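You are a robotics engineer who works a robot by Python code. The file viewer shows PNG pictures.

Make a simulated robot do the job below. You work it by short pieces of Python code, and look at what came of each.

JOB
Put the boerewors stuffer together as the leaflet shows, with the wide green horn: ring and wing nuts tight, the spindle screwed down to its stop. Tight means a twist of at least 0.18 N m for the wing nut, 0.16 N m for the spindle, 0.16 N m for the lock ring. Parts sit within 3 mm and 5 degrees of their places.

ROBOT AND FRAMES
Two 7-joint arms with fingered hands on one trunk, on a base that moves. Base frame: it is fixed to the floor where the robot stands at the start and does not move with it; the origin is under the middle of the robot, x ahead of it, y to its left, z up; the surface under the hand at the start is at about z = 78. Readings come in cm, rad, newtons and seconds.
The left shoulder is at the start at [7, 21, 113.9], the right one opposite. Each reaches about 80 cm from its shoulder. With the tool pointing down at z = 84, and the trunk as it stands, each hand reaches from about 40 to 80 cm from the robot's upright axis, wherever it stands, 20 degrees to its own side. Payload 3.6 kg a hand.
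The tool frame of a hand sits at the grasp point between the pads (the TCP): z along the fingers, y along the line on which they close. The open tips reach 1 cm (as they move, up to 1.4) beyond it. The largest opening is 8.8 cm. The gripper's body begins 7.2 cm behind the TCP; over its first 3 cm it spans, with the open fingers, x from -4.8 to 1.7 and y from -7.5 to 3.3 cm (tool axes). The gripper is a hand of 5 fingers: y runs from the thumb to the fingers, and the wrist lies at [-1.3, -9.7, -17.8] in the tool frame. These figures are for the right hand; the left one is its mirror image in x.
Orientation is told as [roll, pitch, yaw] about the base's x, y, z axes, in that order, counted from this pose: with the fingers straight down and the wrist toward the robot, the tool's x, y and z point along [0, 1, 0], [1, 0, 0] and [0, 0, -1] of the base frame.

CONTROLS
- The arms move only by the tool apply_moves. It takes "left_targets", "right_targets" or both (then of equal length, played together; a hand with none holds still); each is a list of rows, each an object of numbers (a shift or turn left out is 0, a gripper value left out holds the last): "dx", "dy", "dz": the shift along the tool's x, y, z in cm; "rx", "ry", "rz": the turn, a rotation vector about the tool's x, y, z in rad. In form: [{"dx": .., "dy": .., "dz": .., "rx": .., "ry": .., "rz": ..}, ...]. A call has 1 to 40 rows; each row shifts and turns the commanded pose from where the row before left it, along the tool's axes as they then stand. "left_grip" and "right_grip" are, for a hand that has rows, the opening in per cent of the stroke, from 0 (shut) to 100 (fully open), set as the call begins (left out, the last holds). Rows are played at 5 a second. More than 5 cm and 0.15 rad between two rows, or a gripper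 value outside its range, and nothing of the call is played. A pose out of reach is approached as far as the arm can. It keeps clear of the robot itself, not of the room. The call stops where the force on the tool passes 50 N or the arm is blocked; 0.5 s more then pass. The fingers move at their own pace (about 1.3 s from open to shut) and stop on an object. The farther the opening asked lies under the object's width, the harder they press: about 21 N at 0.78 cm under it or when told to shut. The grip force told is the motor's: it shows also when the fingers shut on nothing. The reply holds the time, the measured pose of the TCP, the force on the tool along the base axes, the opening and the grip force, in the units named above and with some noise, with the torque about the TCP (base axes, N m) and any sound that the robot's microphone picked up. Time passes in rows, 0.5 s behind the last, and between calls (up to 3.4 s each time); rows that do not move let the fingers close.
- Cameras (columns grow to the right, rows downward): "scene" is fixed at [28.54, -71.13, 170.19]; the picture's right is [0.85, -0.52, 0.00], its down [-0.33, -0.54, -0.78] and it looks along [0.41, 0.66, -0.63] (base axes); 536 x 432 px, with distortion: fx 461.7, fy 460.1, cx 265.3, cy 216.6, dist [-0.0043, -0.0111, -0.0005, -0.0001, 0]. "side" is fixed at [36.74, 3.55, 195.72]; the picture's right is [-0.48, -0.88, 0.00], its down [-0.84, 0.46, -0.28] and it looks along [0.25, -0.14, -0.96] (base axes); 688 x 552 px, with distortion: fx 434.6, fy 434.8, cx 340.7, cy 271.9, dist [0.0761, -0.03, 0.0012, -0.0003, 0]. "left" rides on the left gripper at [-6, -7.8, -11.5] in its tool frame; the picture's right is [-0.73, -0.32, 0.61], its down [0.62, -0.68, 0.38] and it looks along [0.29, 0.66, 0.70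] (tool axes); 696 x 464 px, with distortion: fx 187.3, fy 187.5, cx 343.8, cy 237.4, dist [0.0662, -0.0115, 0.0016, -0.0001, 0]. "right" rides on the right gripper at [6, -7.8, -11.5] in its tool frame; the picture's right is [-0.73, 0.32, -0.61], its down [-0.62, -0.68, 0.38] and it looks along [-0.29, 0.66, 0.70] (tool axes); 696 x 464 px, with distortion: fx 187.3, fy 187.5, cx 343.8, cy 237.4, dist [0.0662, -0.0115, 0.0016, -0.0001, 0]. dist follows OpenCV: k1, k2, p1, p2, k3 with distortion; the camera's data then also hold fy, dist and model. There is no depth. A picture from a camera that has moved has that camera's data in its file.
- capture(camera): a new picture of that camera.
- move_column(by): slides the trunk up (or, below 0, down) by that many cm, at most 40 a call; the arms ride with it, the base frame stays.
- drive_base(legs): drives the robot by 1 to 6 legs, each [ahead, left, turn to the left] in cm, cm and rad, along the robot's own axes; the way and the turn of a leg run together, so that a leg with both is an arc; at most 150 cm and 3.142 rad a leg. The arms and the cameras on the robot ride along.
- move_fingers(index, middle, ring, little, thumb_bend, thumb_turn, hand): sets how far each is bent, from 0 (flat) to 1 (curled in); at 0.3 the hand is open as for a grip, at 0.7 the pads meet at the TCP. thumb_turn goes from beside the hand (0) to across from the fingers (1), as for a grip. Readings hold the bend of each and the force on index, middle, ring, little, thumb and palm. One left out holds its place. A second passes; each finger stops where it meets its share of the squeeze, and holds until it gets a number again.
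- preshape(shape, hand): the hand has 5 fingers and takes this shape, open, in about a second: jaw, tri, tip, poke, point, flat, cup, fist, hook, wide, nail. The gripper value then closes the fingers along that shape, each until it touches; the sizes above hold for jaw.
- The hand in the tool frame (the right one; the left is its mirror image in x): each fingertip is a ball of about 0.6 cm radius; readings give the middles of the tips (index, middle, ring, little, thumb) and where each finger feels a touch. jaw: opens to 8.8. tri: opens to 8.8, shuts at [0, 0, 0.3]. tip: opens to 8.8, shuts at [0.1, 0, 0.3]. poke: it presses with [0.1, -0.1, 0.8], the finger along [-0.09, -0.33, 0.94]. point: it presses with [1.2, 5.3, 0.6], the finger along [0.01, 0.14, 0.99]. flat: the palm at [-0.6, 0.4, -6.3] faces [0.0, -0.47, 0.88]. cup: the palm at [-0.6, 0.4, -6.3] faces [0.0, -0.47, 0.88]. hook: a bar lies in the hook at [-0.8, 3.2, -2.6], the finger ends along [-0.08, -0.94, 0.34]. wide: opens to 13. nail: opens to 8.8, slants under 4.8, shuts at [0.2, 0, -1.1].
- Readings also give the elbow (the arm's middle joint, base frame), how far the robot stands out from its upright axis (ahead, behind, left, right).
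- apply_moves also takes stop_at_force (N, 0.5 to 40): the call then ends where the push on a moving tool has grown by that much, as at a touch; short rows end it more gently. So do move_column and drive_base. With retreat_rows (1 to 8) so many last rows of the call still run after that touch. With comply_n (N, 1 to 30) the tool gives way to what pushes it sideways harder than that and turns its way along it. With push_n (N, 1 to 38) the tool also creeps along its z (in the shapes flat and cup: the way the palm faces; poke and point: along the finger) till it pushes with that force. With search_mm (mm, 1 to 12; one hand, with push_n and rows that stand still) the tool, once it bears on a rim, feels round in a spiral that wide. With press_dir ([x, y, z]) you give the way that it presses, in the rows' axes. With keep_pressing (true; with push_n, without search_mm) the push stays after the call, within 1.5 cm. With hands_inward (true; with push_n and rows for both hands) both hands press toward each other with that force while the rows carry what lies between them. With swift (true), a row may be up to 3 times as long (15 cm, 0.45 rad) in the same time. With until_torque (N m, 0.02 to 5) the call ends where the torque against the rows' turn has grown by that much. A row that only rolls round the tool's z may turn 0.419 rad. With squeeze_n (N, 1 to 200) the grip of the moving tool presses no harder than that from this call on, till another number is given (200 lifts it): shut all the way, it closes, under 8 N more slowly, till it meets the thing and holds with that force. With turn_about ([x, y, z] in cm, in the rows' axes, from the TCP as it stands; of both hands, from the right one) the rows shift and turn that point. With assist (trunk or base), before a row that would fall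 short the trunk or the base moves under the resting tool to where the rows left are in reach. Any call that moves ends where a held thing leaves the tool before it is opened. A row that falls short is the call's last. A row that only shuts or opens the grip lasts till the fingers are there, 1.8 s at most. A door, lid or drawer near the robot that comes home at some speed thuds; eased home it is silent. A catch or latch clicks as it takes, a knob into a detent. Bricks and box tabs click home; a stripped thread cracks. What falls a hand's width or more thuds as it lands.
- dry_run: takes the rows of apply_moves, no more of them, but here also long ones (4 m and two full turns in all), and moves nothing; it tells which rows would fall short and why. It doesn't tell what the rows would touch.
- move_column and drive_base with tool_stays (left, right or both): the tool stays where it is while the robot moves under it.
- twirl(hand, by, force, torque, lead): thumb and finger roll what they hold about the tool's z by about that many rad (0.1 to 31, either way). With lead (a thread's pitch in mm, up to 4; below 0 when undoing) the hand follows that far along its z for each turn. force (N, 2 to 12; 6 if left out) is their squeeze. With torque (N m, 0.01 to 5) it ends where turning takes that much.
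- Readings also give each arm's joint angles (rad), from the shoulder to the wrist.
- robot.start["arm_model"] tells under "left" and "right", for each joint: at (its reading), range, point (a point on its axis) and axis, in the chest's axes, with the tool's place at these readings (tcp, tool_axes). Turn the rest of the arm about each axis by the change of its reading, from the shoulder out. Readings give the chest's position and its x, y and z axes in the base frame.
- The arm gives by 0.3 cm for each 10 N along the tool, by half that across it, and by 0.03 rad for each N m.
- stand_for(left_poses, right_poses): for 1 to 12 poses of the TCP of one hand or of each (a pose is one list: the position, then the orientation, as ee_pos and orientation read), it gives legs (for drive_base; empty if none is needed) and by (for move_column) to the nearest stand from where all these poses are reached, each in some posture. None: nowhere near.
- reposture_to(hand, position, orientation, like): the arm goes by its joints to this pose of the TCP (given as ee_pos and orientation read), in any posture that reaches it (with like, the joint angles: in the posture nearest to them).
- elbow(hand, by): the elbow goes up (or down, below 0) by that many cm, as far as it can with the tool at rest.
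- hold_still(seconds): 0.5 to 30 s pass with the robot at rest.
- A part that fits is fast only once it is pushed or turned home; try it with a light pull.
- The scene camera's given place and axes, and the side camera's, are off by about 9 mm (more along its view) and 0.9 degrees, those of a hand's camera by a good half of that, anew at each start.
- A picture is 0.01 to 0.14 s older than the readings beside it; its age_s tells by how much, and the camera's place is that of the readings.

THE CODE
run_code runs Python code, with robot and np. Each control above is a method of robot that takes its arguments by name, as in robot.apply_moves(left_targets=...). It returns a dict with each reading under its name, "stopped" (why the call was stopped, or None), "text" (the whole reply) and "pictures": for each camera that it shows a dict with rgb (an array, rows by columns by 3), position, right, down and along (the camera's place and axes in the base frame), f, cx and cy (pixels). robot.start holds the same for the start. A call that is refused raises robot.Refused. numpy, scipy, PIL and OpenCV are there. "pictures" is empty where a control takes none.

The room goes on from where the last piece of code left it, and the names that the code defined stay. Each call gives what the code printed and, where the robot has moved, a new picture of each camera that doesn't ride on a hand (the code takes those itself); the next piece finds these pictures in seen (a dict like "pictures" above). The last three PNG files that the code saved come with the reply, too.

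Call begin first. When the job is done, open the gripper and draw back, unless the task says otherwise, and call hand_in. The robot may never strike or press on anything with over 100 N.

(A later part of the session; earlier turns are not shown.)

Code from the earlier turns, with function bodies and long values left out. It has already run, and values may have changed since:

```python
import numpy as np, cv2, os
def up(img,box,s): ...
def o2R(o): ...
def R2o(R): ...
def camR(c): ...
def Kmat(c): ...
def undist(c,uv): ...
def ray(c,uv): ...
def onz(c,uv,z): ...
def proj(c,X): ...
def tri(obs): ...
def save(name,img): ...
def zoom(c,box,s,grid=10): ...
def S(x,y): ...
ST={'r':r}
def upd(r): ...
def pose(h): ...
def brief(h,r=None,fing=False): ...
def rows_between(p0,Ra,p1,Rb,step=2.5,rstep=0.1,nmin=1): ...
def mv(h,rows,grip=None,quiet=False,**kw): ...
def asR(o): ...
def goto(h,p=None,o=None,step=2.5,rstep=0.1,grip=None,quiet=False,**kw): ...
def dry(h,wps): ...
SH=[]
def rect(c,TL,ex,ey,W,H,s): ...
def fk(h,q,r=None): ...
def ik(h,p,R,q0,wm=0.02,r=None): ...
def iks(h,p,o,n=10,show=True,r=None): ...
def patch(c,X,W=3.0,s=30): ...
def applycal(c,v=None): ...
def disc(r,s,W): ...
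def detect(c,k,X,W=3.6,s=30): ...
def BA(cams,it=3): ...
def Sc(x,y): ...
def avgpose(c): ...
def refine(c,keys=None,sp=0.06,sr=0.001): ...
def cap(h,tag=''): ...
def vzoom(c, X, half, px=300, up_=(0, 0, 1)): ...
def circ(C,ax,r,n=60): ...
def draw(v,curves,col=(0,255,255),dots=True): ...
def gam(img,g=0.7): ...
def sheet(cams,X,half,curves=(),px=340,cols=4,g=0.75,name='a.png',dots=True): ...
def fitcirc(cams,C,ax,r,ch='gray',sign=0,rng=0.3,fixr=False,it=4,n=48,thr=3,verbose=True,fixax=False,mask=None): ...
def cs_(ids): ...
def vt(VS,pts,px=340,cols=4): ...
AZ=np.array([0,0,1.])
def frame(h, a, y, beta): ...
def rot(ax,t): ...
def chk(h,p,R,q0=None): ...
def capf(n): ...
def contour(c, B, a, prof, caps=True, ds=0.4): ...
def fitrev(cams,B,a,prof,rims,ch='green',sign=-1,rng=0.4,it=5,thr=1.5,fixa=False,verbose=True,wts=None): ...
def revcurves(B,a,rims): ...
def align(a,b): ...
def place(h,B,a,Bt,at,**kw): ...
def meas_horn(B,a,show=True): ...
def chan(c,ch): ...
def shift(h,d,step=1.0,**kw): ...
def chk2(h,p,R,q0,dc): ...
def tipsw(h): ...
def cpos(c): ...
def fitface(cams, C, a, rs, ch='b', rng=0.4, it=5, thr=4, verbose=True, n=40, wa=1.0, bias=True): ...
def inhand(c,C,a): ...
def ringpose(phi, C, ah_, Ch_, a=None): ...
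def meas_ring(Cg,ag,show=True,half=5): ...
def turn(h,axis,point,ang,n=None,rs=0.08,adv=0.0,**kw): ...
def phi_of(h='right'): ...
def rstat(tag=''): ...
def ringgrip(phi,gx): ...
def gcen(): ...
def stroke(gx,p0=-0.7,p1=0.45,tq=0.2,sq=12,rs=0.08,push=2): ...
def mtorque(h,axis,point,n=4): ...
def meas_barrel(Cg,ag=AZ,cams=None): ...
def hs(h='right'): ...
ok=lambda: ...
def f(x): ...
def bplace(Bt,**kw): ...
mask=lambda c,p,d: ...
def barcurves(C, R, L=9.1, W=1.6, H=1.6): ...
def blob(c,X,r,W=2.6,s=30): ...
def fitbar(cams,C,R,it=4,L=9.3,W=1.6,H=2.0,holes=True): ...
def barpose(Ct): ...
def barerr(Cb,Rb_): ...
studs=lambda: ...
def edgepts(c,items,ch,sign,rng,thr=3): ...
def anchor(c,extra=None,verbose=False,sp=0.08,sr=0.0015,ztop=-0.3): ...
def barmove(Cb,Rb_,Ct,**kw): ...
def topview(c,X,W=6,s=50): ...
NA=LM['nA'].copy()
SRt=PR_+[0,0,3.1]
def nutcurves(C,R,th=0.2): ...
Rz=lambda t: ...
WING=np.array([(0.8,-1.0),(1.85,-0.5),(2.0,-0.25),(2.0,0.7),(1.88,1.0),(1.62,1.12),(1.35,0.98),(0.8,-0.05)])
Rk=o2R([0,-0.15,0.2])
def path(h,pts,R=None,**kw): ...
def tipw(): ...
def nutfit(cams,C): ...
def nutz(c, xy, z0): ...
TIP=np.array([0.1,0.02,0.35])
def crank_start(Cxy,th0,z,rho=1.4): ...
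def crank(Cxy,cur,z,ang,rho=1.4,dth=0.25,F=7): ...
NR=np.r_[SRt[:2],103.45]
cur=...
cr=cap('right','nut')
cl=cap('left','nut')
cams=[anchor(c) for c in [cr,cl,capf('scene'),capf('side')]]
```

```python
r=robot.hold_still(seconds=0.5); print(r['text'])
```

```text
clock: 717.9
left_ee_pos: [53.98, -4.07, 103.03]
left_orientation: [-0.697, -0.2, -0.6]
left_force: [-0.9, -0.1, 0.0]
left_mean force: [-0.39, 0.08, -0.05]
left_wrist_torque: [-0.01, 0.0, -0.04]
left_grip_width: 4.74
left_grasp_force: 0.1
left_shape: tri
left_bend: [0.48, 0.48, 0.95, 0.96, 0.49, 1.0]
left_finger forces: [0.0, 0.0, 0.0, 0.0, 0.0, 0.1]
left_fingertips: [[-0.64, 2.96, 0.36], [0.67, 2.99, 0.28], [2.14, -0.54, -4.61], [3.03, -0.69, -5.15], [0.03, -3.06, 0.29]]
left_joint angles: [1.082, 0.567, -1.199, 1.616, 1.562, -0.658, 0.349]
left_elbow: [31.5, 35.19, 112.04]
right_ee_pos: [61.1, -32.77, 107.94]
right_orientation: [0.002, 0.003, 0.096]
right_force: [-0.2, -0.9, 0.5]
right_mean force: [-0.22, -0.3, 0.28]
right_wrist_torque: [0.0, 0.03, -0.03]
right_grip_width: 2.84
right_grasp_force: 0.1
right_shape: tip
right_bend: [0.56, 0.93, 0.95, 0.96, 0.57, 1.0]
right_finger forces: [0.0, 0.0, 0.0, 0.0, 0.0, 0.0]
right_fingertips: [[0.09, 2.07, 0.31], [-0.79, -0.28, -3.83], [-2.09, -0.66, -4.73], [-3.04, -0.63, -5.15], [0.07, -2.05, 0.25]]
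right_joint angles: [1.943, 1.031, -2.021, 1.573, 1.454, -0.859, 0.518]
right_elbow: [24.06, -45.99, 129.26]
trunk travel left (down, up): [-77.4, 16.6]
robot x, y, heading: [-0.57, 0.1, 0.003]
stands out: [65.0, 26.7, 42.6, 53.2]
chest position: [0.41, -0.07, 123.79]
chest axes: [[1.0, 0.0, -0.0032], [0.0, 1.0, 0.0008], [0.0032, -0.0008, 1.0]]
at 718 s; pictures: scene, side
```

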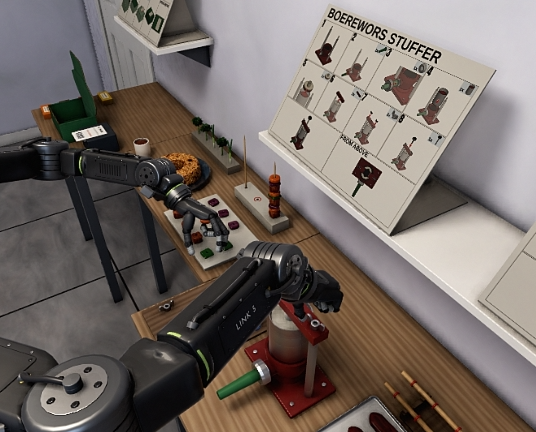

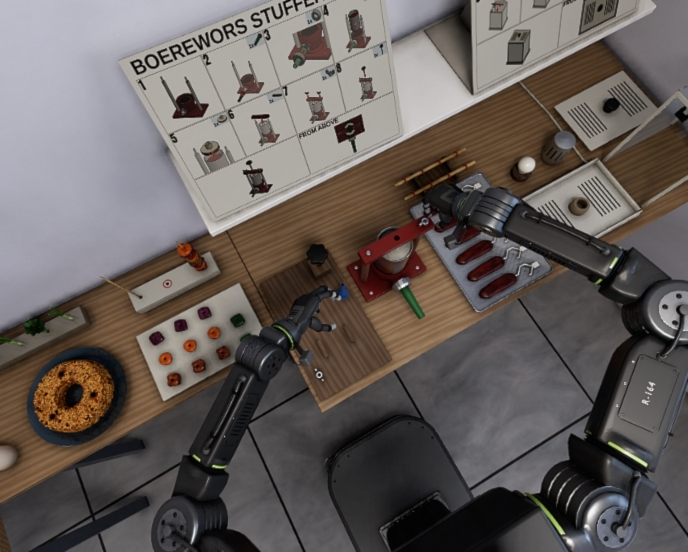

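```python
print(WING)
goto('right',[62.36,-32.55,107.5],[0,0,-0.55],quiet=False)
c=cap('right');anchor(c,verbose=True)
c2=cap('left');anchor(c2,verbose=True)
w=-1.35
NB=np.array([62.36,-32.55,103.4])
sheet([c,c2],NB,3.0,nutcurves(NB,Rz(w)),px=500,cols=2)
print(cpos(c)[0],pose('right')[0])
```

```text
[[ 0.8  -1.  ]
 [ 1.85 -0.5 ]
 [ 2.   -0.25]
 [ 2.    0.7 ]
 [ 1.88  1.  ]
 [ 1.62  1.12]
 [ 1.35  0.98]
 [ 0.8  -0.05]]
t719.7 right p[62.34, -32.7, 107.47] o[0.003, 0.0, -0.548] F[1.2, 0.2, 0.0] T[0.01, -0.01, -0.03] w2.84 g0.0 ff[0.0, 0.1, 0.0, 0.1, 0.0, 0.0] stop=None | right joints allow a turn about the tool's z of: [0.873, -1.92]
147 2 54 [ 0.05  -0.171 -0.126 -0.002 -0.001 -0.001] med 0.15
148 0 73 [-0.048  0.105  0.007 -0.001  0.     0.001] med 0.57
[ 62.429 -32.656 107.651] [ 62.33 -32.73 107.47]
at 721 s; pictures: scene, side, a.png
```

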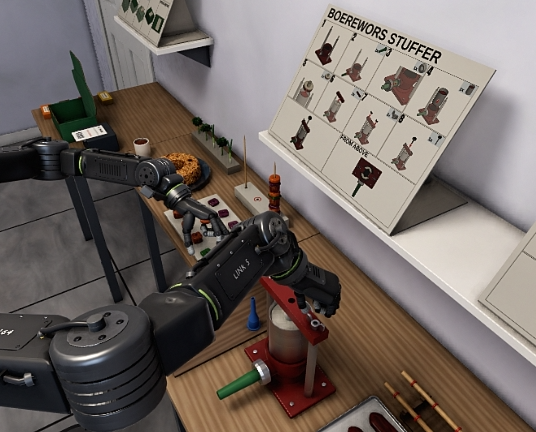

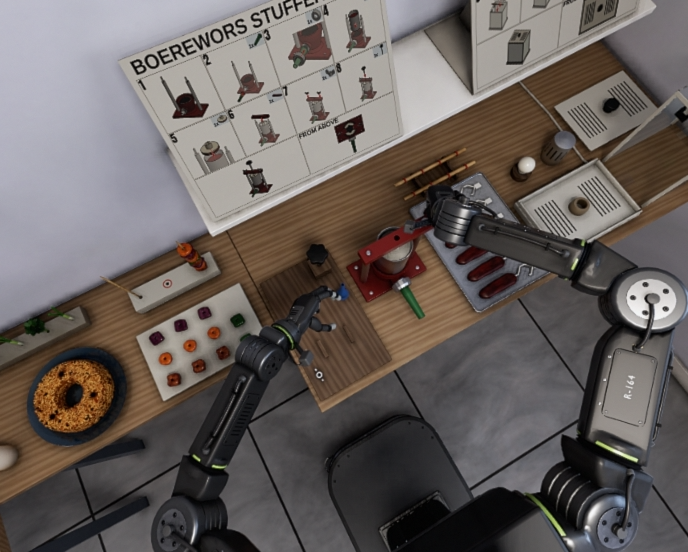

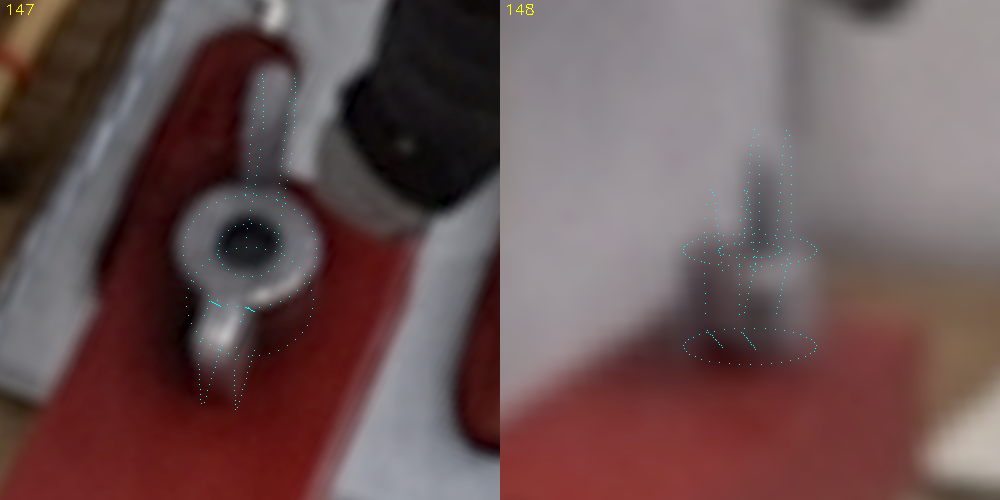

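```python
Rt=o2R([0,0,-0.55])
S=np.array([62.33,-32.57,103.2])
tgt=S-Rt@np.array([0.08,0,0.3])
goto('right',tgt+[0,0,2.0],Rt,step=1.0)
r=goto('right',tgt,Rt,step=0.4,stop_at_force=3);hs()
print(tipsw('right')[[0,4]])
r=mv('right',[dict(dz=0)]*4,grip=0,squeeze_n=5);hs()
print(tipsw('right')[[0,4]])
print(mtorque('right',-AZ,S,2))
```

```text
t721.5 right p[62.3, -32.62, 105.59] o[-0.006, 0.001, -0.547] F[0.0, 0.1, 0.3] T[0.0, 0.04, 0.02] w2.84 g0.0 ff[0.0, 0.0, 0.0, 0.1, 0.1, 0.0] stop=None | right joints allow a turn about the tool's z of: [0.873, -1.92]
t723.1 right p[62.2, -32.57, 103.49] o[0.001, 0.0, -0.548] F[-0.2, -0.8, 0.1] T[0.02, 0.02, 0.05] w2.84 g0.0 ff[0.0, 0.1, 0.0, 0.0, 0.0, 0.0] stop=None | right joints allow a turn about the tool's z of: [1.047, -1.92]
   touch None
[[ 64.014 -33.571 103.18 ]
 [ 60.487 -31.442 103.24 ]]
t724.9 right p[62.22, -32.77, 103.55] o[0.001, 0.0, -0.548] F[0.49, -0.73, 0.36] T[-0.01, 0.0, 0.02] w0.93 g2.6 ff[5.0, 0.0, 0.0, 0.1, 3.1, 0.0] stop=None | right joints allow a turn about the tool's z of: [1.047, -1.92]
   touch [[0.26, 0.77, 0.34], None, None, None, [0.18, -0.82, 0.37]]
[[ 63.257 -33.355 103.12 ]
 [ 61.121 -32.075 103.21 ]]
(np.float64(-0.01161450000000006), array([ 0.645, -1.8  ,  0.65 ]), array([-0.03 , -0.015, -0.015]))
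at 726 s; pictures: scene, side
```

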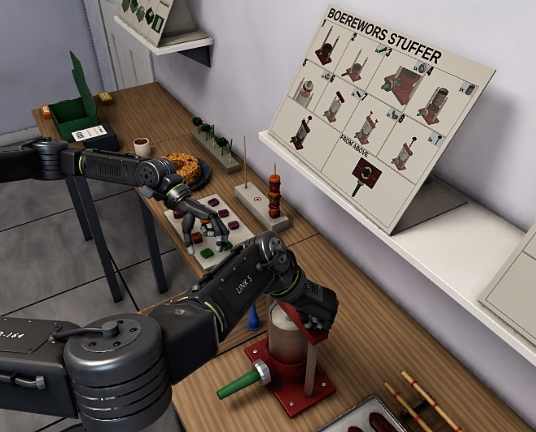

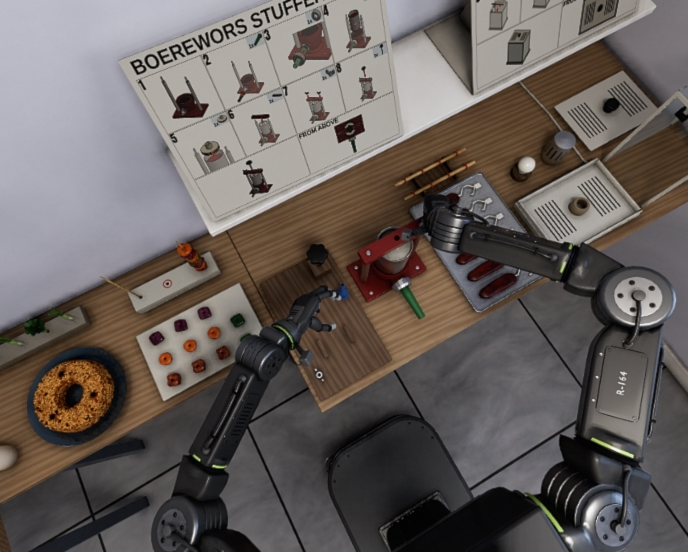

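```python
r=mv('right',[dict(dz=0)]*3,grip=0,squeeze_n=15);hs()
p,R=pose('right');Sx=p+R@np.array([0.2,0,0.35]);print(Sx)
t0=mtorque('right',-AZ,Sx,2);print(t0)
for i in range(3):
    r=turn('right',-AZ,Sx,0.12,rs=0.03,until_torque=0.2);hs()
    t=mtorque('right',-AZ,Sx,3);print(t,ST['r']['right_fingertips'][0],ST['r']['right_fingertips'][4])
    if t[0]>0.2 or r['stopped']: break
```

```text
t727.0 right p[62.14, -32.82, 103.56] o[0.0, 0.001, -0.55] F[-0.07, -2.9, 0.22] T[-0.04, -0.02, -0.06] w0.84 g15.0 ff[15.8, 0.0, 0.0, 0.0, 13.2, 0.0] stop=None | right joints allow a turn about the tool's z of: [1.047, -1.92]
   touch [[0.37, 0.82, 0.36], None, None, None, [0.21, -0.75, 0.17]]
[ 62.244 -32.649 103.21 ]
(np.float64(-0.05233503348556306), array([-0.985, -4.075,  0.755]), array([-0.045, -0.035, -0.055]))
t729.4 right p[62.13, -32.81, 103.55] o[0.001, 0.003, -0.674] F[-0.5, -3.2, 0.9] T[-0.03, 0.03, 0.0] w0.77 g14.5 ff[14.9, 0.1, 0.1, 0.1, 13.7, 0.0] stop=None | right joints allow a turn about the tool's z of: [0.873, -2.094]
   touch [[0.28, 0.66, 0.37], None, None, None, [0.06, -0.75, 0.3]]
(np.float64(0.08509463607497843), array([-0.517, -3.063,  0.873]), array([-0.007,  0.007,  0.083])) [0.08, 0.99, 0.38] [-0.12, -1.15, 0.21]
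t732.0 right p[62.16, -32.58, 103.48] o[0.001, -0.002, -0.784] F[-0.9, -2.0, 0.9] T[-0.04, -0.05, 0.16] w0.73 g14.8 ff[16.1, 0.0, 0.1, 0.0, 15.4, 0.0] stop=None | right joints allow a turn about the tool's z of: [0.698, -2.094]
   touch [[0.01, 0.95, 0.52], None, None, None, [0.09, -0.72, 0.22]]
(np.float64(0.17982168864100467), array([-0.543, -2.353,  0.67 ]), array([-0.003, -0.043,  0.177])) [-0.02, 1.02, 0.4] [-0.12, -1.15, 0.21]
t734.8 right p[62.07, -32.76, 103.49] o[0.006, 0.002, -0.91] F[-1.0, -2.0, 0.2] T[0.0, -0.09, 0.23] w0.75 g14.8 ff[17.3, 0.0, 0.0, 0.0, 16.3, 0.0] stop=None | right joints allow a turn about the tool's z of: [0.698, -2.269]
   touch [[-0.05, 0.91, 0.47], None, None, None, [0.07, -0.89, 0.2]]
(np.float64(0.12431760565545887), array([-2.27 , -1.877,  0.413]), array([ 0.   , -0.017,  0.123])) [0.05, 1.03, 0.37] [0.28, -1.12, 0.2]
at 736 s; pictures: scene, side
```

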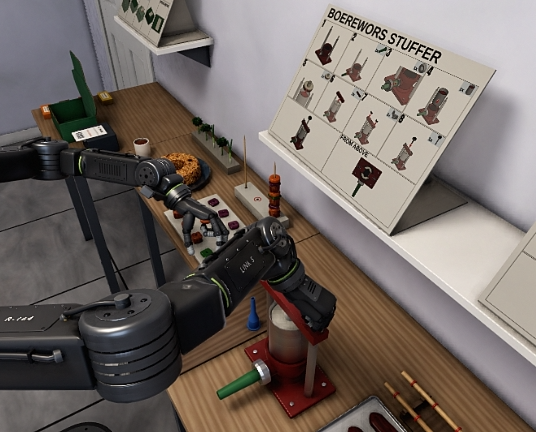

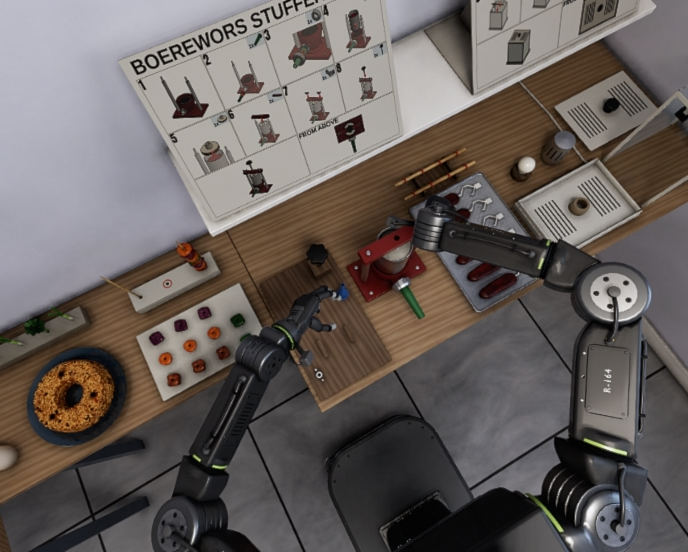

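```python
c=cap('right');anchor(c,verbose=True)
c2=cap('left');anchor(c2,verbose=True)
sheet([c,c2],NB,3.0,nutcurves(NB,Rz(-1.5)),px=500,cols=2)
brief('right',fing=True);hs()
```

```text
149 1 59 [-0.04  -0.201 -0.074 -0.004  0.005  0.005] med 0.31
150 0 74 [-0.018  0.018  0.023 -0.    -0.     0.   ] med 0.43
t737.3 right p[62.18, -32.58, 103.46] o[0.003, 0.003, -0.913] F[-2.41, -2.28, 0.9] T[-0.01, 0.03, 0.04] w0.76 g14.8 ff[14.8, 0.0, 0.0, 0.1, 14.4, 0.0] stop=None
   tips[[0.05, 1.03, 0.37], [-0.76, -0.17, -4.98], [-2.11, -0.45, -5.54], [-3.12, -0.52, -5.88], [0.29, -1.17, 0.19]] bend[0.65, 1.0, 1.0, 1.0, 0.66, 1.0] q[1.868, 0.744, -2.11, 1.475, 1.159, -1.309, 1.74] elbow[30.58, -40.18, 129.65]
   touch [[0.08, 0.81, 0.4], None, None, None, [0.33, -0.81, 0.24]]
at 737 s; pictures: scene, side, a.png
```

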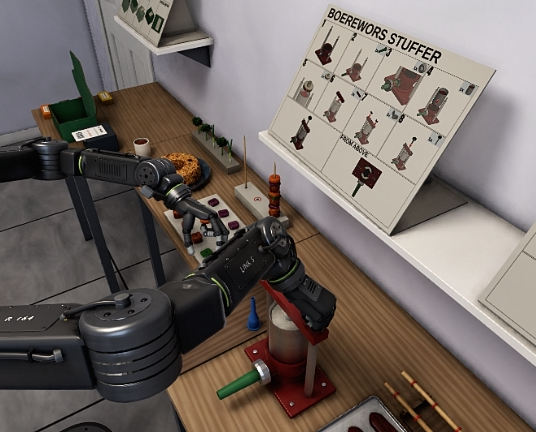

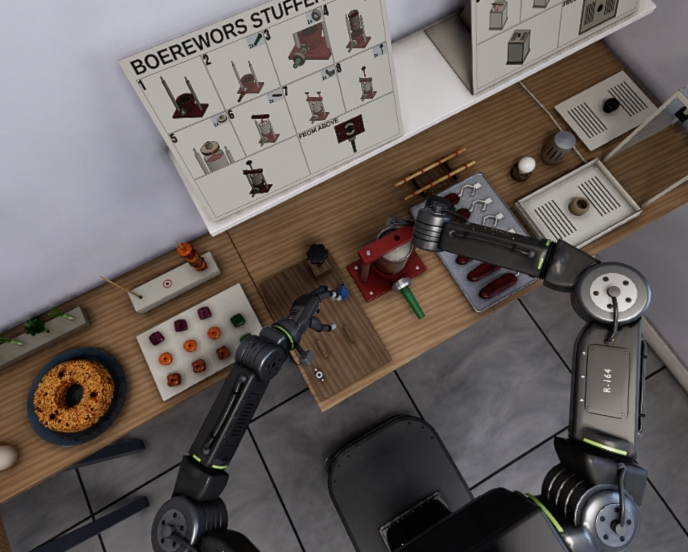

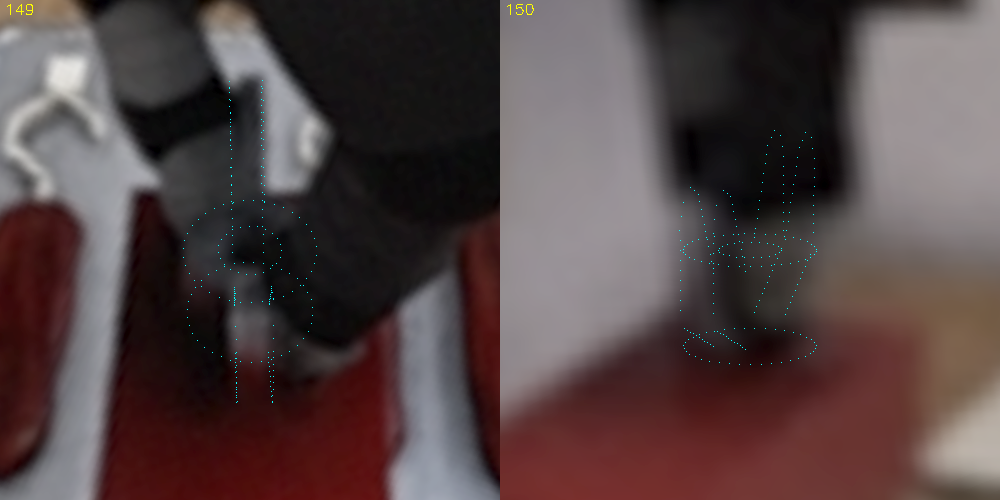

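```python
p,R=pose('right');Sx=np.array([62.3,-32.6,103.2])
for i in range(4):
    r=turn('right',-AZ,Sx,0.08,rs=0.03,until_torque=0.25);hs()
    t=mtorque('right',-AZ,Sx,2);print(t,ST['r']['right_fingertips'][0],ST['r']['right_fingertips'][4])
    if t[0]>0.24 or r['stopped']: break
```

```text
t738.5 right p[62.34, -32.5, 103.45] o[0.006, 0.004, -0.99] F[1.6, 0.8, 0.6] T[0.06, -0.04, 0.09] w0.79 g15.3 ff[18.7, 0.0, 0.1, 0.0, 15.4, 0.1] stop=None | right joints allow a turn about the tool's z of: [0.524, -2.269]
   touch [[-0.1, 0.96, 0.67], None, None, None, [0.05, -0.82, 0.21]]
(np.float64(0.11327200000000004), array([2.11 , 0.955, 0.17 ]), array([ 0.05 , -0.015,  0.115])) [-0.03, 1.06, 0.41] [0.1, -1.1, 0.16]
t740.5 right p[62.38, -32.4, 103.48] o[0.005, 0.004, -1.065] F[5.1, -0.3, 0.8] T[-0.01, -0.08, 0.19] w0.79 g14.8 ff[20.5, 0.0, 0.0, 0.1, 15.5, 0.0] stop=None | right joints allow a turn about the tool's z of: [0.524, -2.443]
   touch [[-0.25, 1.0, 0.63], None, None, None, [-0.04, -0.84, 0.2]]
(np.float64(0.19252699999999998), array([6.01 , 0.185, 0.665]), array([-0.015, -0.065,  0.205])) [-0.03, 1.06, 0.41] [0.1, -1.07, 0.2]
t742.4 right p[62.42, -32.4, 103.48] o[0.008, 0.002, -1.147] F[3.5, 0.4, -0.2] T[0.04, -0.09, 0.2] w0.78 g14.6 ff[19.8, 0.1, 0.0, 0.1, 15.5, 0.0] stop=None | right joints allow a turn about the tool's z of: [0.349, -2.443]
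   touch [[-0.22, 1.08, 0.66], None, None, None, [0.02, -0.92, 0.26]]
(np.float64(0.11711250000000002), array([ 1.93 , -0.015,  0.825]), array([-0.005, -0.035,  0.12 ])) [0.27, 1.02, 0.4] [0.05, -1.07, 0.16]
t744.3 right p[62.32, -32.41, 103.55] o[0.008, 0.001, -1.226] F[1.6, -1.6, 0.1] T[0.01, -0.08, 0.2] w0.8 g14.5 ff[19.5, 0.1, 0.0, 0.0, 17.3, 0.0] stop=None | right joints allow a turn about the tool's z of: [0.349, -2.618]
   touch [[-0.16, 1.01, 0.72], None, None, None, [0.12, -0.92, 0.18]]
(np.float64(0.22633299999999984), array([ 1.78 , -1.425,  0.34 ]), array([-0.01 , -0.055,  0.23 ])) [0.05, 1.03, 0.35] [0.02, -1.1, 0.28]
at 745 s; pictures: scene, side
```

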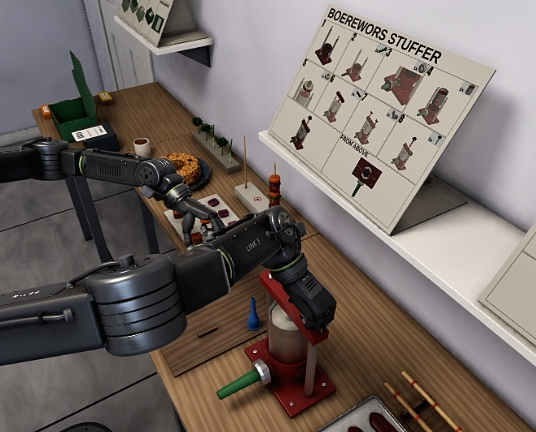

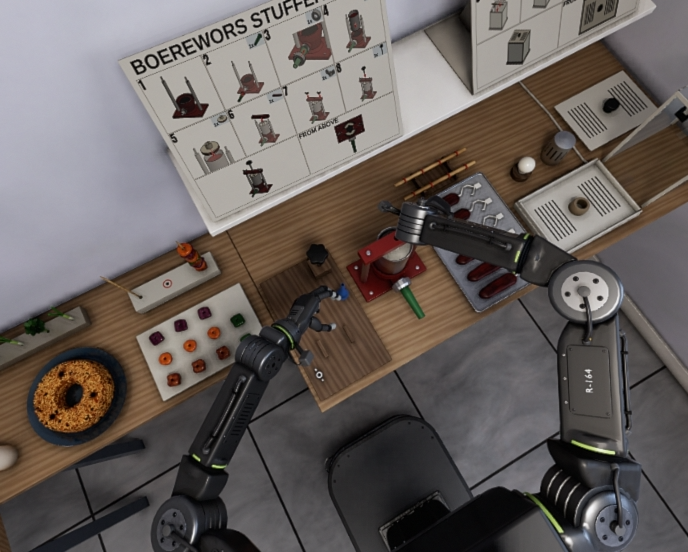

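```python
for i in range(3):
    r=turn('right',-AZ,Sx,0.06,rs=0.03,until_torque=0.15);hs()
    t=mtorque('right',-AZ,Sx,2);print(t,ST['r']['right_fingertips'][0],ST['r']['right_fingertips'][4])
    if t[0]>0.27 or r['stopped']: break
c=cap('right');anchor(c,verbose=True)
c2=cap('left');anchor(c2,verbose=True)
sheet([c,c2],NB,3.0,nutcurves(NB,Rz(-1.85)),px=500,cols=2)
```

```text
t746.1 right p[62.31, -32.41, 103.54] o[0.009, 0.002, -1.284] F[2.9, -1.1, 0.6] T[-0.02, -0.09, 0.25] w0.83 g15.1 ff[20.1, 0.0, 0.1, 0.0, 17.9, 0.0] stop=None | right joints allow a turn about the tool's z of: [0.349, -2.618]
   touch [[-0.05, 0.97, 0.56], None, None, None, [0.07, -0.8, 0.19]]
(np.float64(0.20723249999999988), array([ 1.385, -1.36 ,  0.26 ]), array([ 0.015, -0.075,  0.21 ])) [0.05, 1.03, 0.35] [0.02, -1.1, 0.28]
t747.8 right p[62.31, -32.41, 103.54] o[0.01, 0.004, -1.341] F[1.5, -1.7, 0.3] T[0.02, -0.09, 0.19] w0.82 g14.9 ff[20.2, 0.1, 0.1, 0.0, 18.4, 0.0] stop=None | right joints allow a turn about the tool's z of: [0.175, -2.793]
   touch [[-0.17, 0.99, 0.72], None, None, None, [0.1, -0.86, 0.22]]
(np.float64(0.23237949999999988), array([ 1.32 , -1.125, -0.02 ]), array([ 0.015, -0.09 ,  0.235])) [0.05, 1.03, 0.35] [0.02, -1.1, 0.28]
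t749.7 right p[62.34, -32.42, 103.54] o[0.007, 0.001, -1.412] F[-1.3, -0.8, 0.2] T[0.02, -0.04, 0.25] w0.83 g14.7 ff[19.7, 0.0, 0.0, 0.1, 18.9, 0.0] stop=None | right joints allow a turn about the tool's z of: [0.175, -2.793]
   touch [[-0.06, 1.01, 0.64], None, None, None, [0.13, -0.88, 0.18]]
(np.float64(0.22742250000000003), array([-1.525, -0.34 ,  0.13 ]), array([ 0.01 , -0.08 ,  0.225])) [0.05, 1.03, 0.35] [0.02, -1.1, 0.28]
151 2 39 [-0.06  -0.182  0.006 -0.001  0.001 -0.001] med 0.19
152 0 74 [-0.034  0.137  0.039 -0.001 -0.     0.   ] med 0.46
at 752 s; pictures: scene, side, a.png
```

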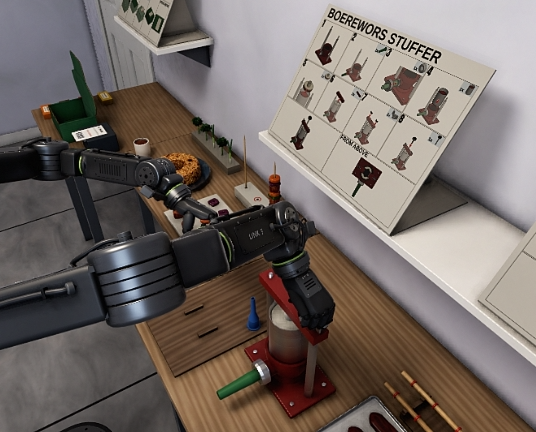

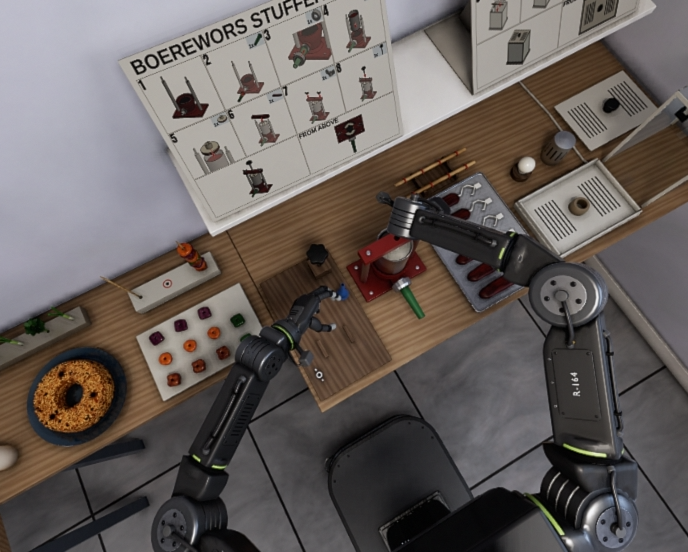

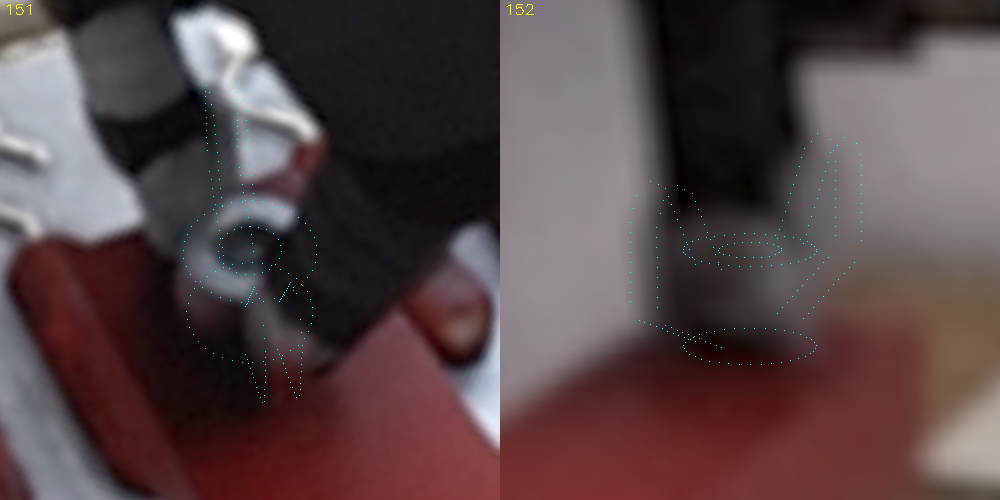

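```python
for i in range(3):
    r=turn('right',-AZ,Sx,0.06,rs=0.03,until_torque=0.15);hs()
    t=mtorque('right',-AZ,Sx,2);print(t,ST['r']['right_fingertips'][0],ST['r']['right_fingertips'][4],ST['r']['right_joint angles'])
    if t[0]>0.27 or r['stopped']: break
c=cap('right');anchor(c,verbose=True)
c2=cap('left');anchor(c2,verbose=True)
sheet([c,c2],NB,3.0,nutcurves(NB,Rz(-2.05)),px=500,cols=2)
```

```text
t752.7 right p[62.28, -32.57, 103.56] o[0.006, 0.001, -1.465] F[-0.8, -1.1, 1.1] T[-0.03, -0.03, 0.23] w0.78 g15.3 ff[18.3, 0.1, 0.1, 0.0, 19.4, 0.0] stop=None | right joints allow a turn about the tool's z of: [0.0, -2.793]
   touch [[-0.01, 0.94, 0.77], None, None, None, [0.08, -0.9, 0.13]]
(np.float64(0.2257115), array([-2.095, -0.83 , -0.02 ]), array([-0.03 , -0.03 ,  0.225])) [0.2, 0.97, 0.48] [0.01, -1.07, 0.22] [1.96, 0.447, -2.433, 1.203, 1.588, -1.403, 2.112]
t754.4 right p[62.39, -32.63, 103.42] o[0.003, 0.001, -1.524] F[-2.2, 0.0, -0.5] T[-0.02, -0.06, 0.24] w0.77 g15.2 ff[18.6, 0.1, 0.1, 0.0, 20.2, 0.0] stop=None | right joints allow a turn about the tool's z of: [0.0, -2.967]
   touch [[-0.02, 1.07, 0.66], None, None, None, [0.03, -0.97, 0.2]]
(np.float64(0.2639440000000001), array([-2.58, -0.6 , -0.01]), array([ 0.01 , -0.095,  0.265])) [0.2, 0.97, 0.48] [-0.23, -1.1, 0.17] [1.955, 0.417, -2.459, 1.159, 1.641, -1.415, 2.133]
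t756.1 right p[62.39, -32.63, 103.41] o[0.005, 0.003, -1.583] F[-2.5, -1.2, -0.4] T[-0.03, -0.03, 0.33] w0.76 g14.6 ff[19.1, 0.0, 0.0, 0.1, 20.6, 0.0] stop=None | right joints allow a turn about the tool's z of: [0.0, -2.967]
   touch [[-0.01, 1.11, 0.61], None, None, None, [0.01, -1.03, 0.2]]
(np.float64(0.27370099999999997), array([-2.515, -0.605, -0.24 ]), array([-0.015, -0.06 ,  0.275])) [0.2, 0.97, 0.48] [-0.23, -1.1, 0.17] [1.967, 0.37, -2.534, 1.121, 1.735, -1.4, 2.154]
153 2 46 [-0.095 -0.071 -0.062 -0.001  0.003 -0.   ] med 0.55
154 0 74 [-0.025  0.087  0.009 -0.001  0.     0.001] med 0.57
at 758 s; pictures: scene, side, a.png
```

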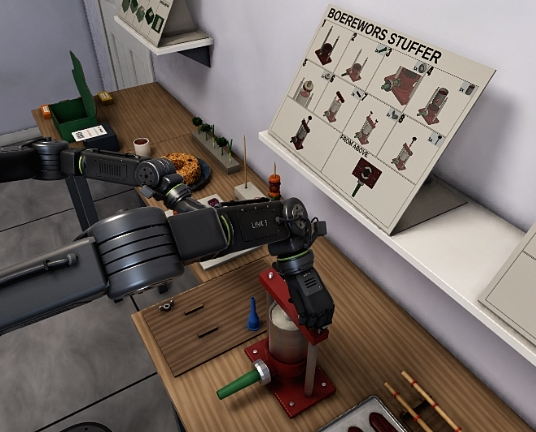

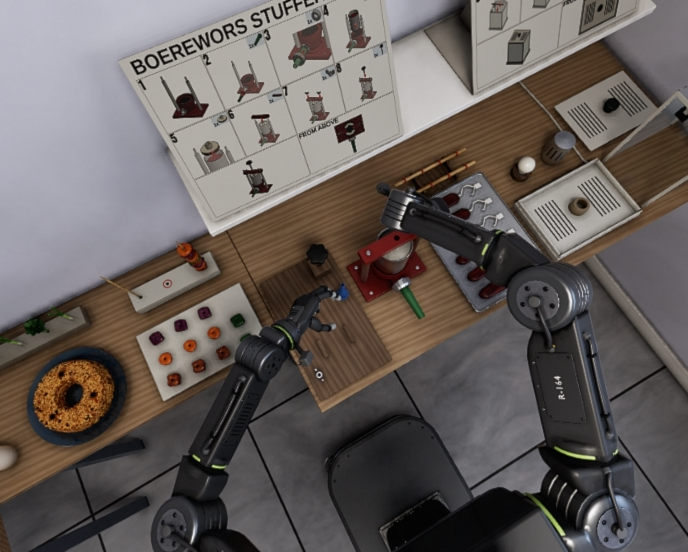

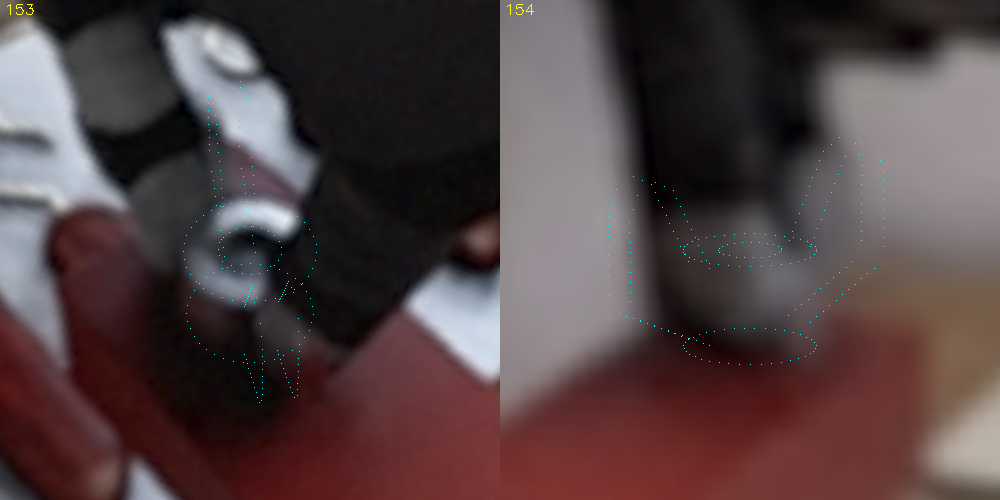

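```python
r=mv('right',[dict(dz=0)]*4,grip=32);hs()
r=turn('right',AZ,Sx,0.45,rs=0.08,until_torque=0.1);hs()
r=shift('right',[0,0,4.0],step=0.8,stop_at_force=5)
goto('right',[61.5,-32.6,108],[0,0,-0.2])
c=cap('right');anchor(c,verbose=True)
c2=cap('left');anchor(c2,verbose=True)
sheet([c,c2],NB,3.0,nutcurves(NB,Rz(-1.95)),px=500,cols=2)
print(nutz(c,NB[:2],103.4));brief('right',fing=True)
```

```text
t760.4 right p[62.42, -32.64, 103.46] o[0.006, 0.002, -1.588] F[-0.51, -0.33, -0.41] T[-0.02, -0.03, 0.11] w2.51 g2.5 ff[4.8, 0.0, 0.0, 0.1, 3.9, 0.1] stop=None | right joints allow a turn about the tool's z of: [0.0, -2.967]
   touch [[-0.26, 1.57, 0.22], None, None, None, [0.18, -1.34, 0.1]]
t761.8 right p[62.39, -32.46, 103.45] o[0.0, -0.001, -1.343] F[-1.2, 0.2, -0.9] T[-0.02, 0.0, 0.03] w3.05 g0.0 ff[0.0, 0.0, 0.0, 0.0, 0.0, 0.0] stop=stopped in row 5 (right hand): the held thing left the tool; the commanded pose is now the measured one | right joints allow a turn about the tool's z of: [0.175, -2.618] / stopped in row 5 (right hand): the held thing left the tool; the commanded pose is now the measured one
   touch None
t763.9 right p[62.32, -32.42, 107.52] o[0.0, -0.001, -1.345] F[0.2, -1.1, -0.8] T[0.02, 0.0, 0.01] w3.08 g0.1 ff[0.0, 0.1, 0.0, 0.0, 0.0, 0.0] stop=None | right joints allow a turn about the tool's z of: [0.175, -2.618]
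t766.8 right p[61.51, -32.61, 108.01] o[-0.003, 0.001, -0.197] F[0.0, 0.1, 0.6] T[0.0, -0.04, -0.01] w3.08 g0.1 ff[0.0, 0.0, 0.0, 0.0, 0.1, 0.1] stop=None | right joints allow a turn about the tool's z of: [1.222, -1.571]
155 2 82 [ 0.011 -0.019  0.049  0.    -0.001  0.   ] med 0.34
156 0 74 [-0.013  0.081  0.051 -0.001 -0.001  0.   ] med 0.44
(np.float64(103.45604003832699), np.float64(0.032209002215506904))
t767.8 right p[61.48, -32.62, 108.03] o[-0.003, -0.001, -0.199] F[-0.19, 0.02, -0.28] T[-0.03, -0.01, 0.02] w3.08 g0.1 ff[0.0, 0.0, 0.1, 0.0, 0.0, 0.1] stop=None
   tips[[0.02, 2.01, 0.28], [-0.7, -0.34, -3.96], [-2.05, -0.58, -4.75], [-3.02, -0.69, -5.19], [0.0, -2.13, 0.22]] bend[0.57, 0.93, 0.95, 0.96, 0.55, 1.0] q[2.014, 0.958, -2.128, 1.609, 1.279, -0.949, 0.977] elbow[25.27, -44.81, 130.89]
at 768 s; pictures: scene, side, a.png
```

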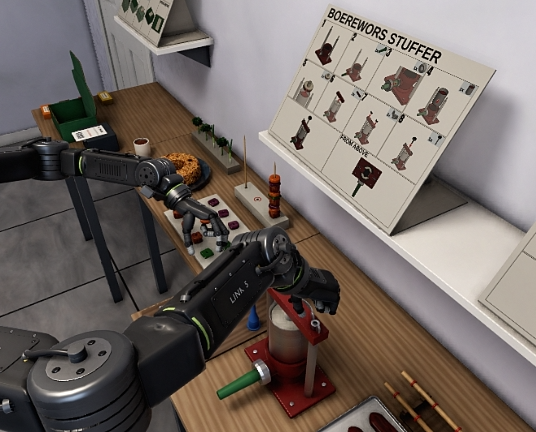

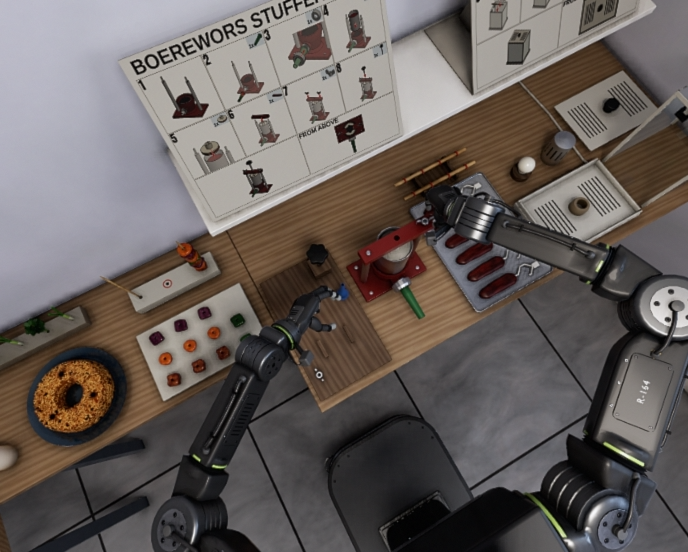

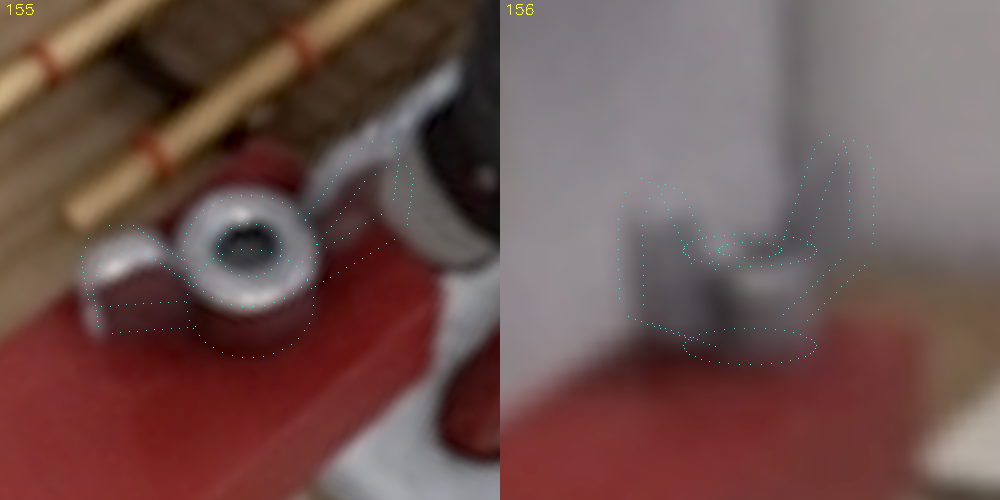

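```python
goto('left',[48,26,106],[-0.4,0,-0.4],step=3)
Rn=o2R([0,0,0.135+np.pi/2])
dry('right',[((52,-20,112),[0,0,0.6]),((45.45,5.28,100),[0,0,0.135+np.pi/2]),((45.45,5.28,80),[0,0,0.135+np.pi/2])])
```

```text
t770.9 left p[48.03, 26.1, 105.97] o[-0.406, -0.006, -0.402] F[-0.1, 0.4, 0.3] T[0.0, -0.02, 0.04] w4.74 g0.0 ff[0.0, 0.1, 0.0, 0.1, 0.0, 0.0] stop=None | left joints allow a turn about the tool's z of: [1.047, -2.094]
7 rows: every row is in reach
right fingertips at the last pose, as now bent (base frame): [[45.3, 7.3, 79.6], [46.3, 5.1, 83.9], [47.7, 5.0, 84.6], [48.6, 5.0, 85.1], [45.9, 3.2, 79.7]]
at 771 s; pictures: scene, side
```

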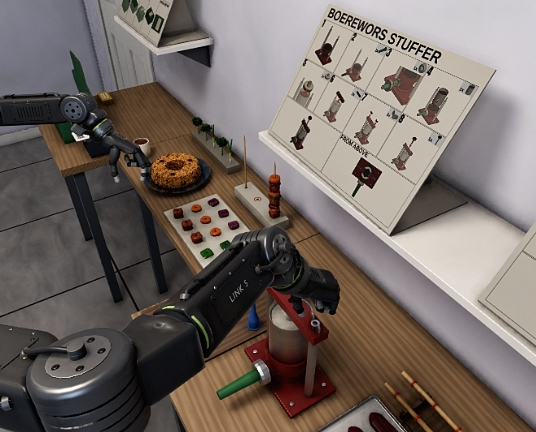

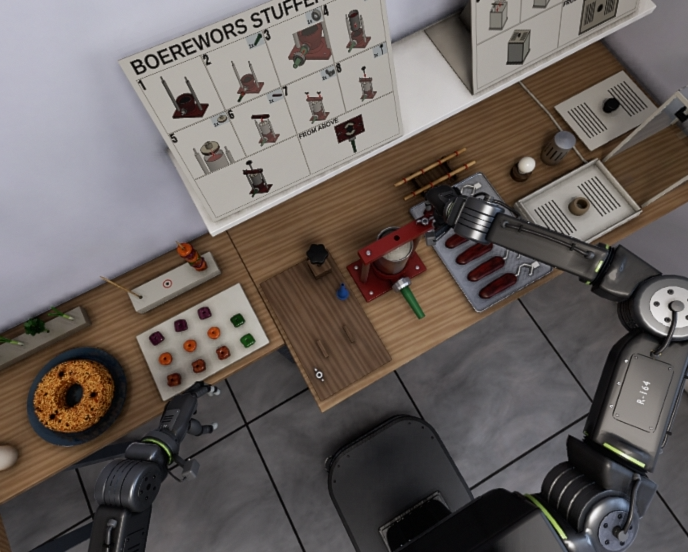

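```python
goto('right',[58,-31,112],[0,0,0.0],step=2.5,quiet=True)
upd(robot.preshape(shape='tri',hand='right'))
goto('right',[49,-16,112],[0,0,0.8],step=3,grip=34,quiet=True)
goto('right',[45.45,5.28,102],Rn,step=3,quiet=True)
goto('right',[45.45,5.28,86],Rn,step=2.5)
c=cap('right');print(refine(c,['s1','s2','s3','s4','nA']),c['dv'],cpos(c)[0],pose('right')[0])
applycal(c)
sheet([c],NA,3.0,nutcurves(NA,Rz(0.135)),px=500,cols=1);brief('right',fing=True)
```

```text
t781.3 right p[45.33, 5.27, 85.95] o[-0.001, -0.002, 1.708] F[0.1, -0.1, 0.1] T[0.0, 0.01, 0.04] w2.88 g0.2 ff[0.0, 0.0, 0.0, 0.1, 0.0, 0.0] stop=None | right joints allow a turn about the tool's z of: [0.175, -1.222]
1 [-0.06  -0.039 -0.001  0.    -0.     0.   ] [45.177  5.242 85.988] [45.34  5.27 85.98]
t781.8 right p[45.34, 5.27, 85.98] o[-0.001, -0.002, 1.708] F[-0.06, -0.27, -0.47] T[-0.01, 0.01, 0.0] w2.88 g0.1 ff[0.0, 0.0, 0.0, 0.1, 0.1, 0.0] stop=None
   tips[[0.75, 2.14, 0.3], [-0.73, 2.14, 0.32], [-2.05, -0.58, -4.75], [-3.02, -0.69, -5.19], [0.04, -2.06, 0.3]] bend[0.56, 0.56, 0.95, 0.96, 0.58, 1.0] q[1.342, 0.326, -1.902, 1.475, 1.869, -0.618, -0.808] elbow[35.66, -28.16, 116.26]
at 782 s; pictures: scene, side, a.png
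```

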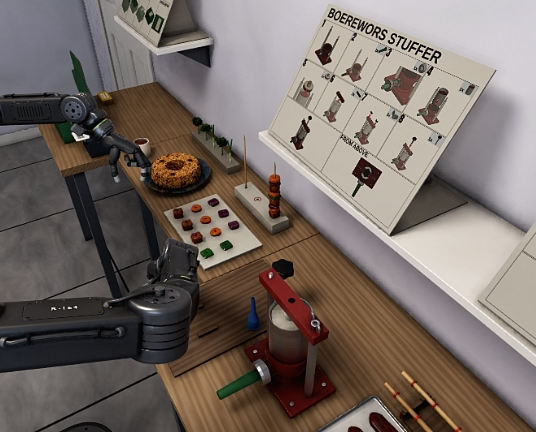

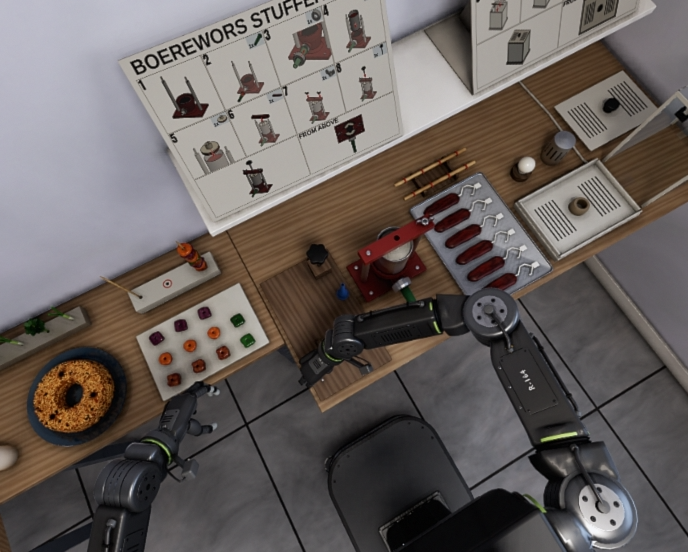

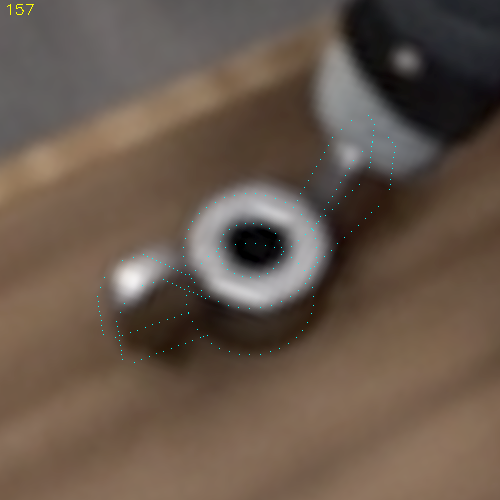

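```python
tgt=NA+[0,0,-0.45]-Rn@np.array([0,-0.08,0.3])
print(tgt)
goto('right',tgt+[0.15,0.03,2.6],Rn,step=1.0)
c=cap('right');print(refine(c,['s1','s2','s3','s4','nA']),c['dv'],cpos(c)[0],pose('right')[0])
c1=c
C2,_=fitcirc([c],NA,AZ,0.38,'b',1,0.25,fixr=True,fixax=True,n=30,verbose=False);print(C2,inhand(c,NA,AZ))
sheet([c],NA,3.0,nutcurves(NA,Rz(0.135)),px=500,cols=1)
```

```text
[45.443  5.362 79.79 ]
t783.1 right p[45.57, 5.39, 82.42] o[0.0, -0.001, 1.697] F[-0.4, -0.5, 0.5] T[-0.02, 0.0, 0.05] w2.88 g0.1 ff[0.0, 0.0, 0.0, 0.0, 0.1, 0.0] stop=None | right joints allow a turn about the tool's z of: [0.175, -1.047]
Traceback (most recent call last):
  File "code105", line 4, in <module>
    c=cap('right');print(refine(c,['s1','s2','s3','s4','nA']),c['dv'],cpos(c)[0],pose('right')[0])
                                                              ~^^^^^^
KeyError: 'dv'
at 784 s; pictures: scene, side
```

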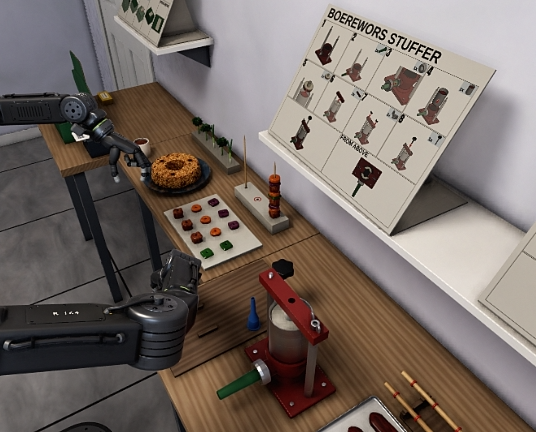

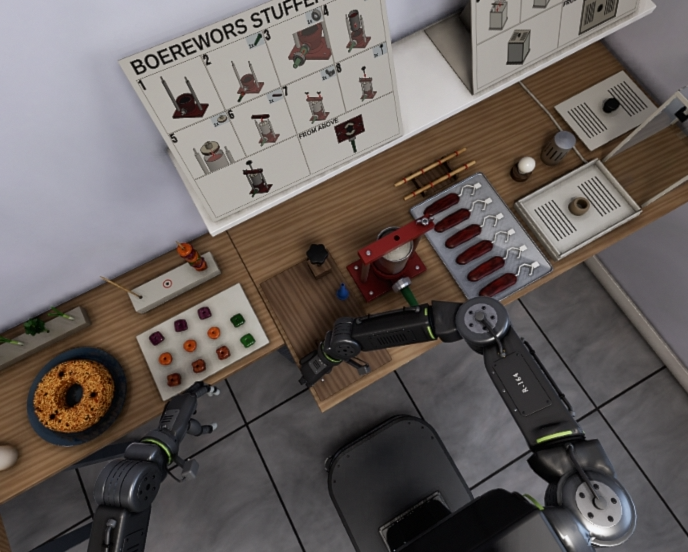

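```python
c=SH[-1];applycal(c)
def nutxy(c,C0):
    C2,_=fitcirc([c],C0,AZ,0.38,'b',1,0.25,fixr=True,fixax=True,n=30,verbose=False)
    o=c['position'];d=C2-o;return o+d*(C0[2]-o[2])/d[2]
Xn=nutxy(c,NA);print(Xn,inhand(c,Xn,AZ),cpos(c)[0])
sheet([c],NA,3.0,nutcurves(Xn,Rz(0.135)),px=500,cols=1)
```

```text
[45.581  5.223 79.94 ] (array([ 0.016, -0.1  ,  2.496]), array([ 0.   ,  0.001, -1.   ])) [45.585  5.322 82.436]
at 784 s; pictures: a.png
```

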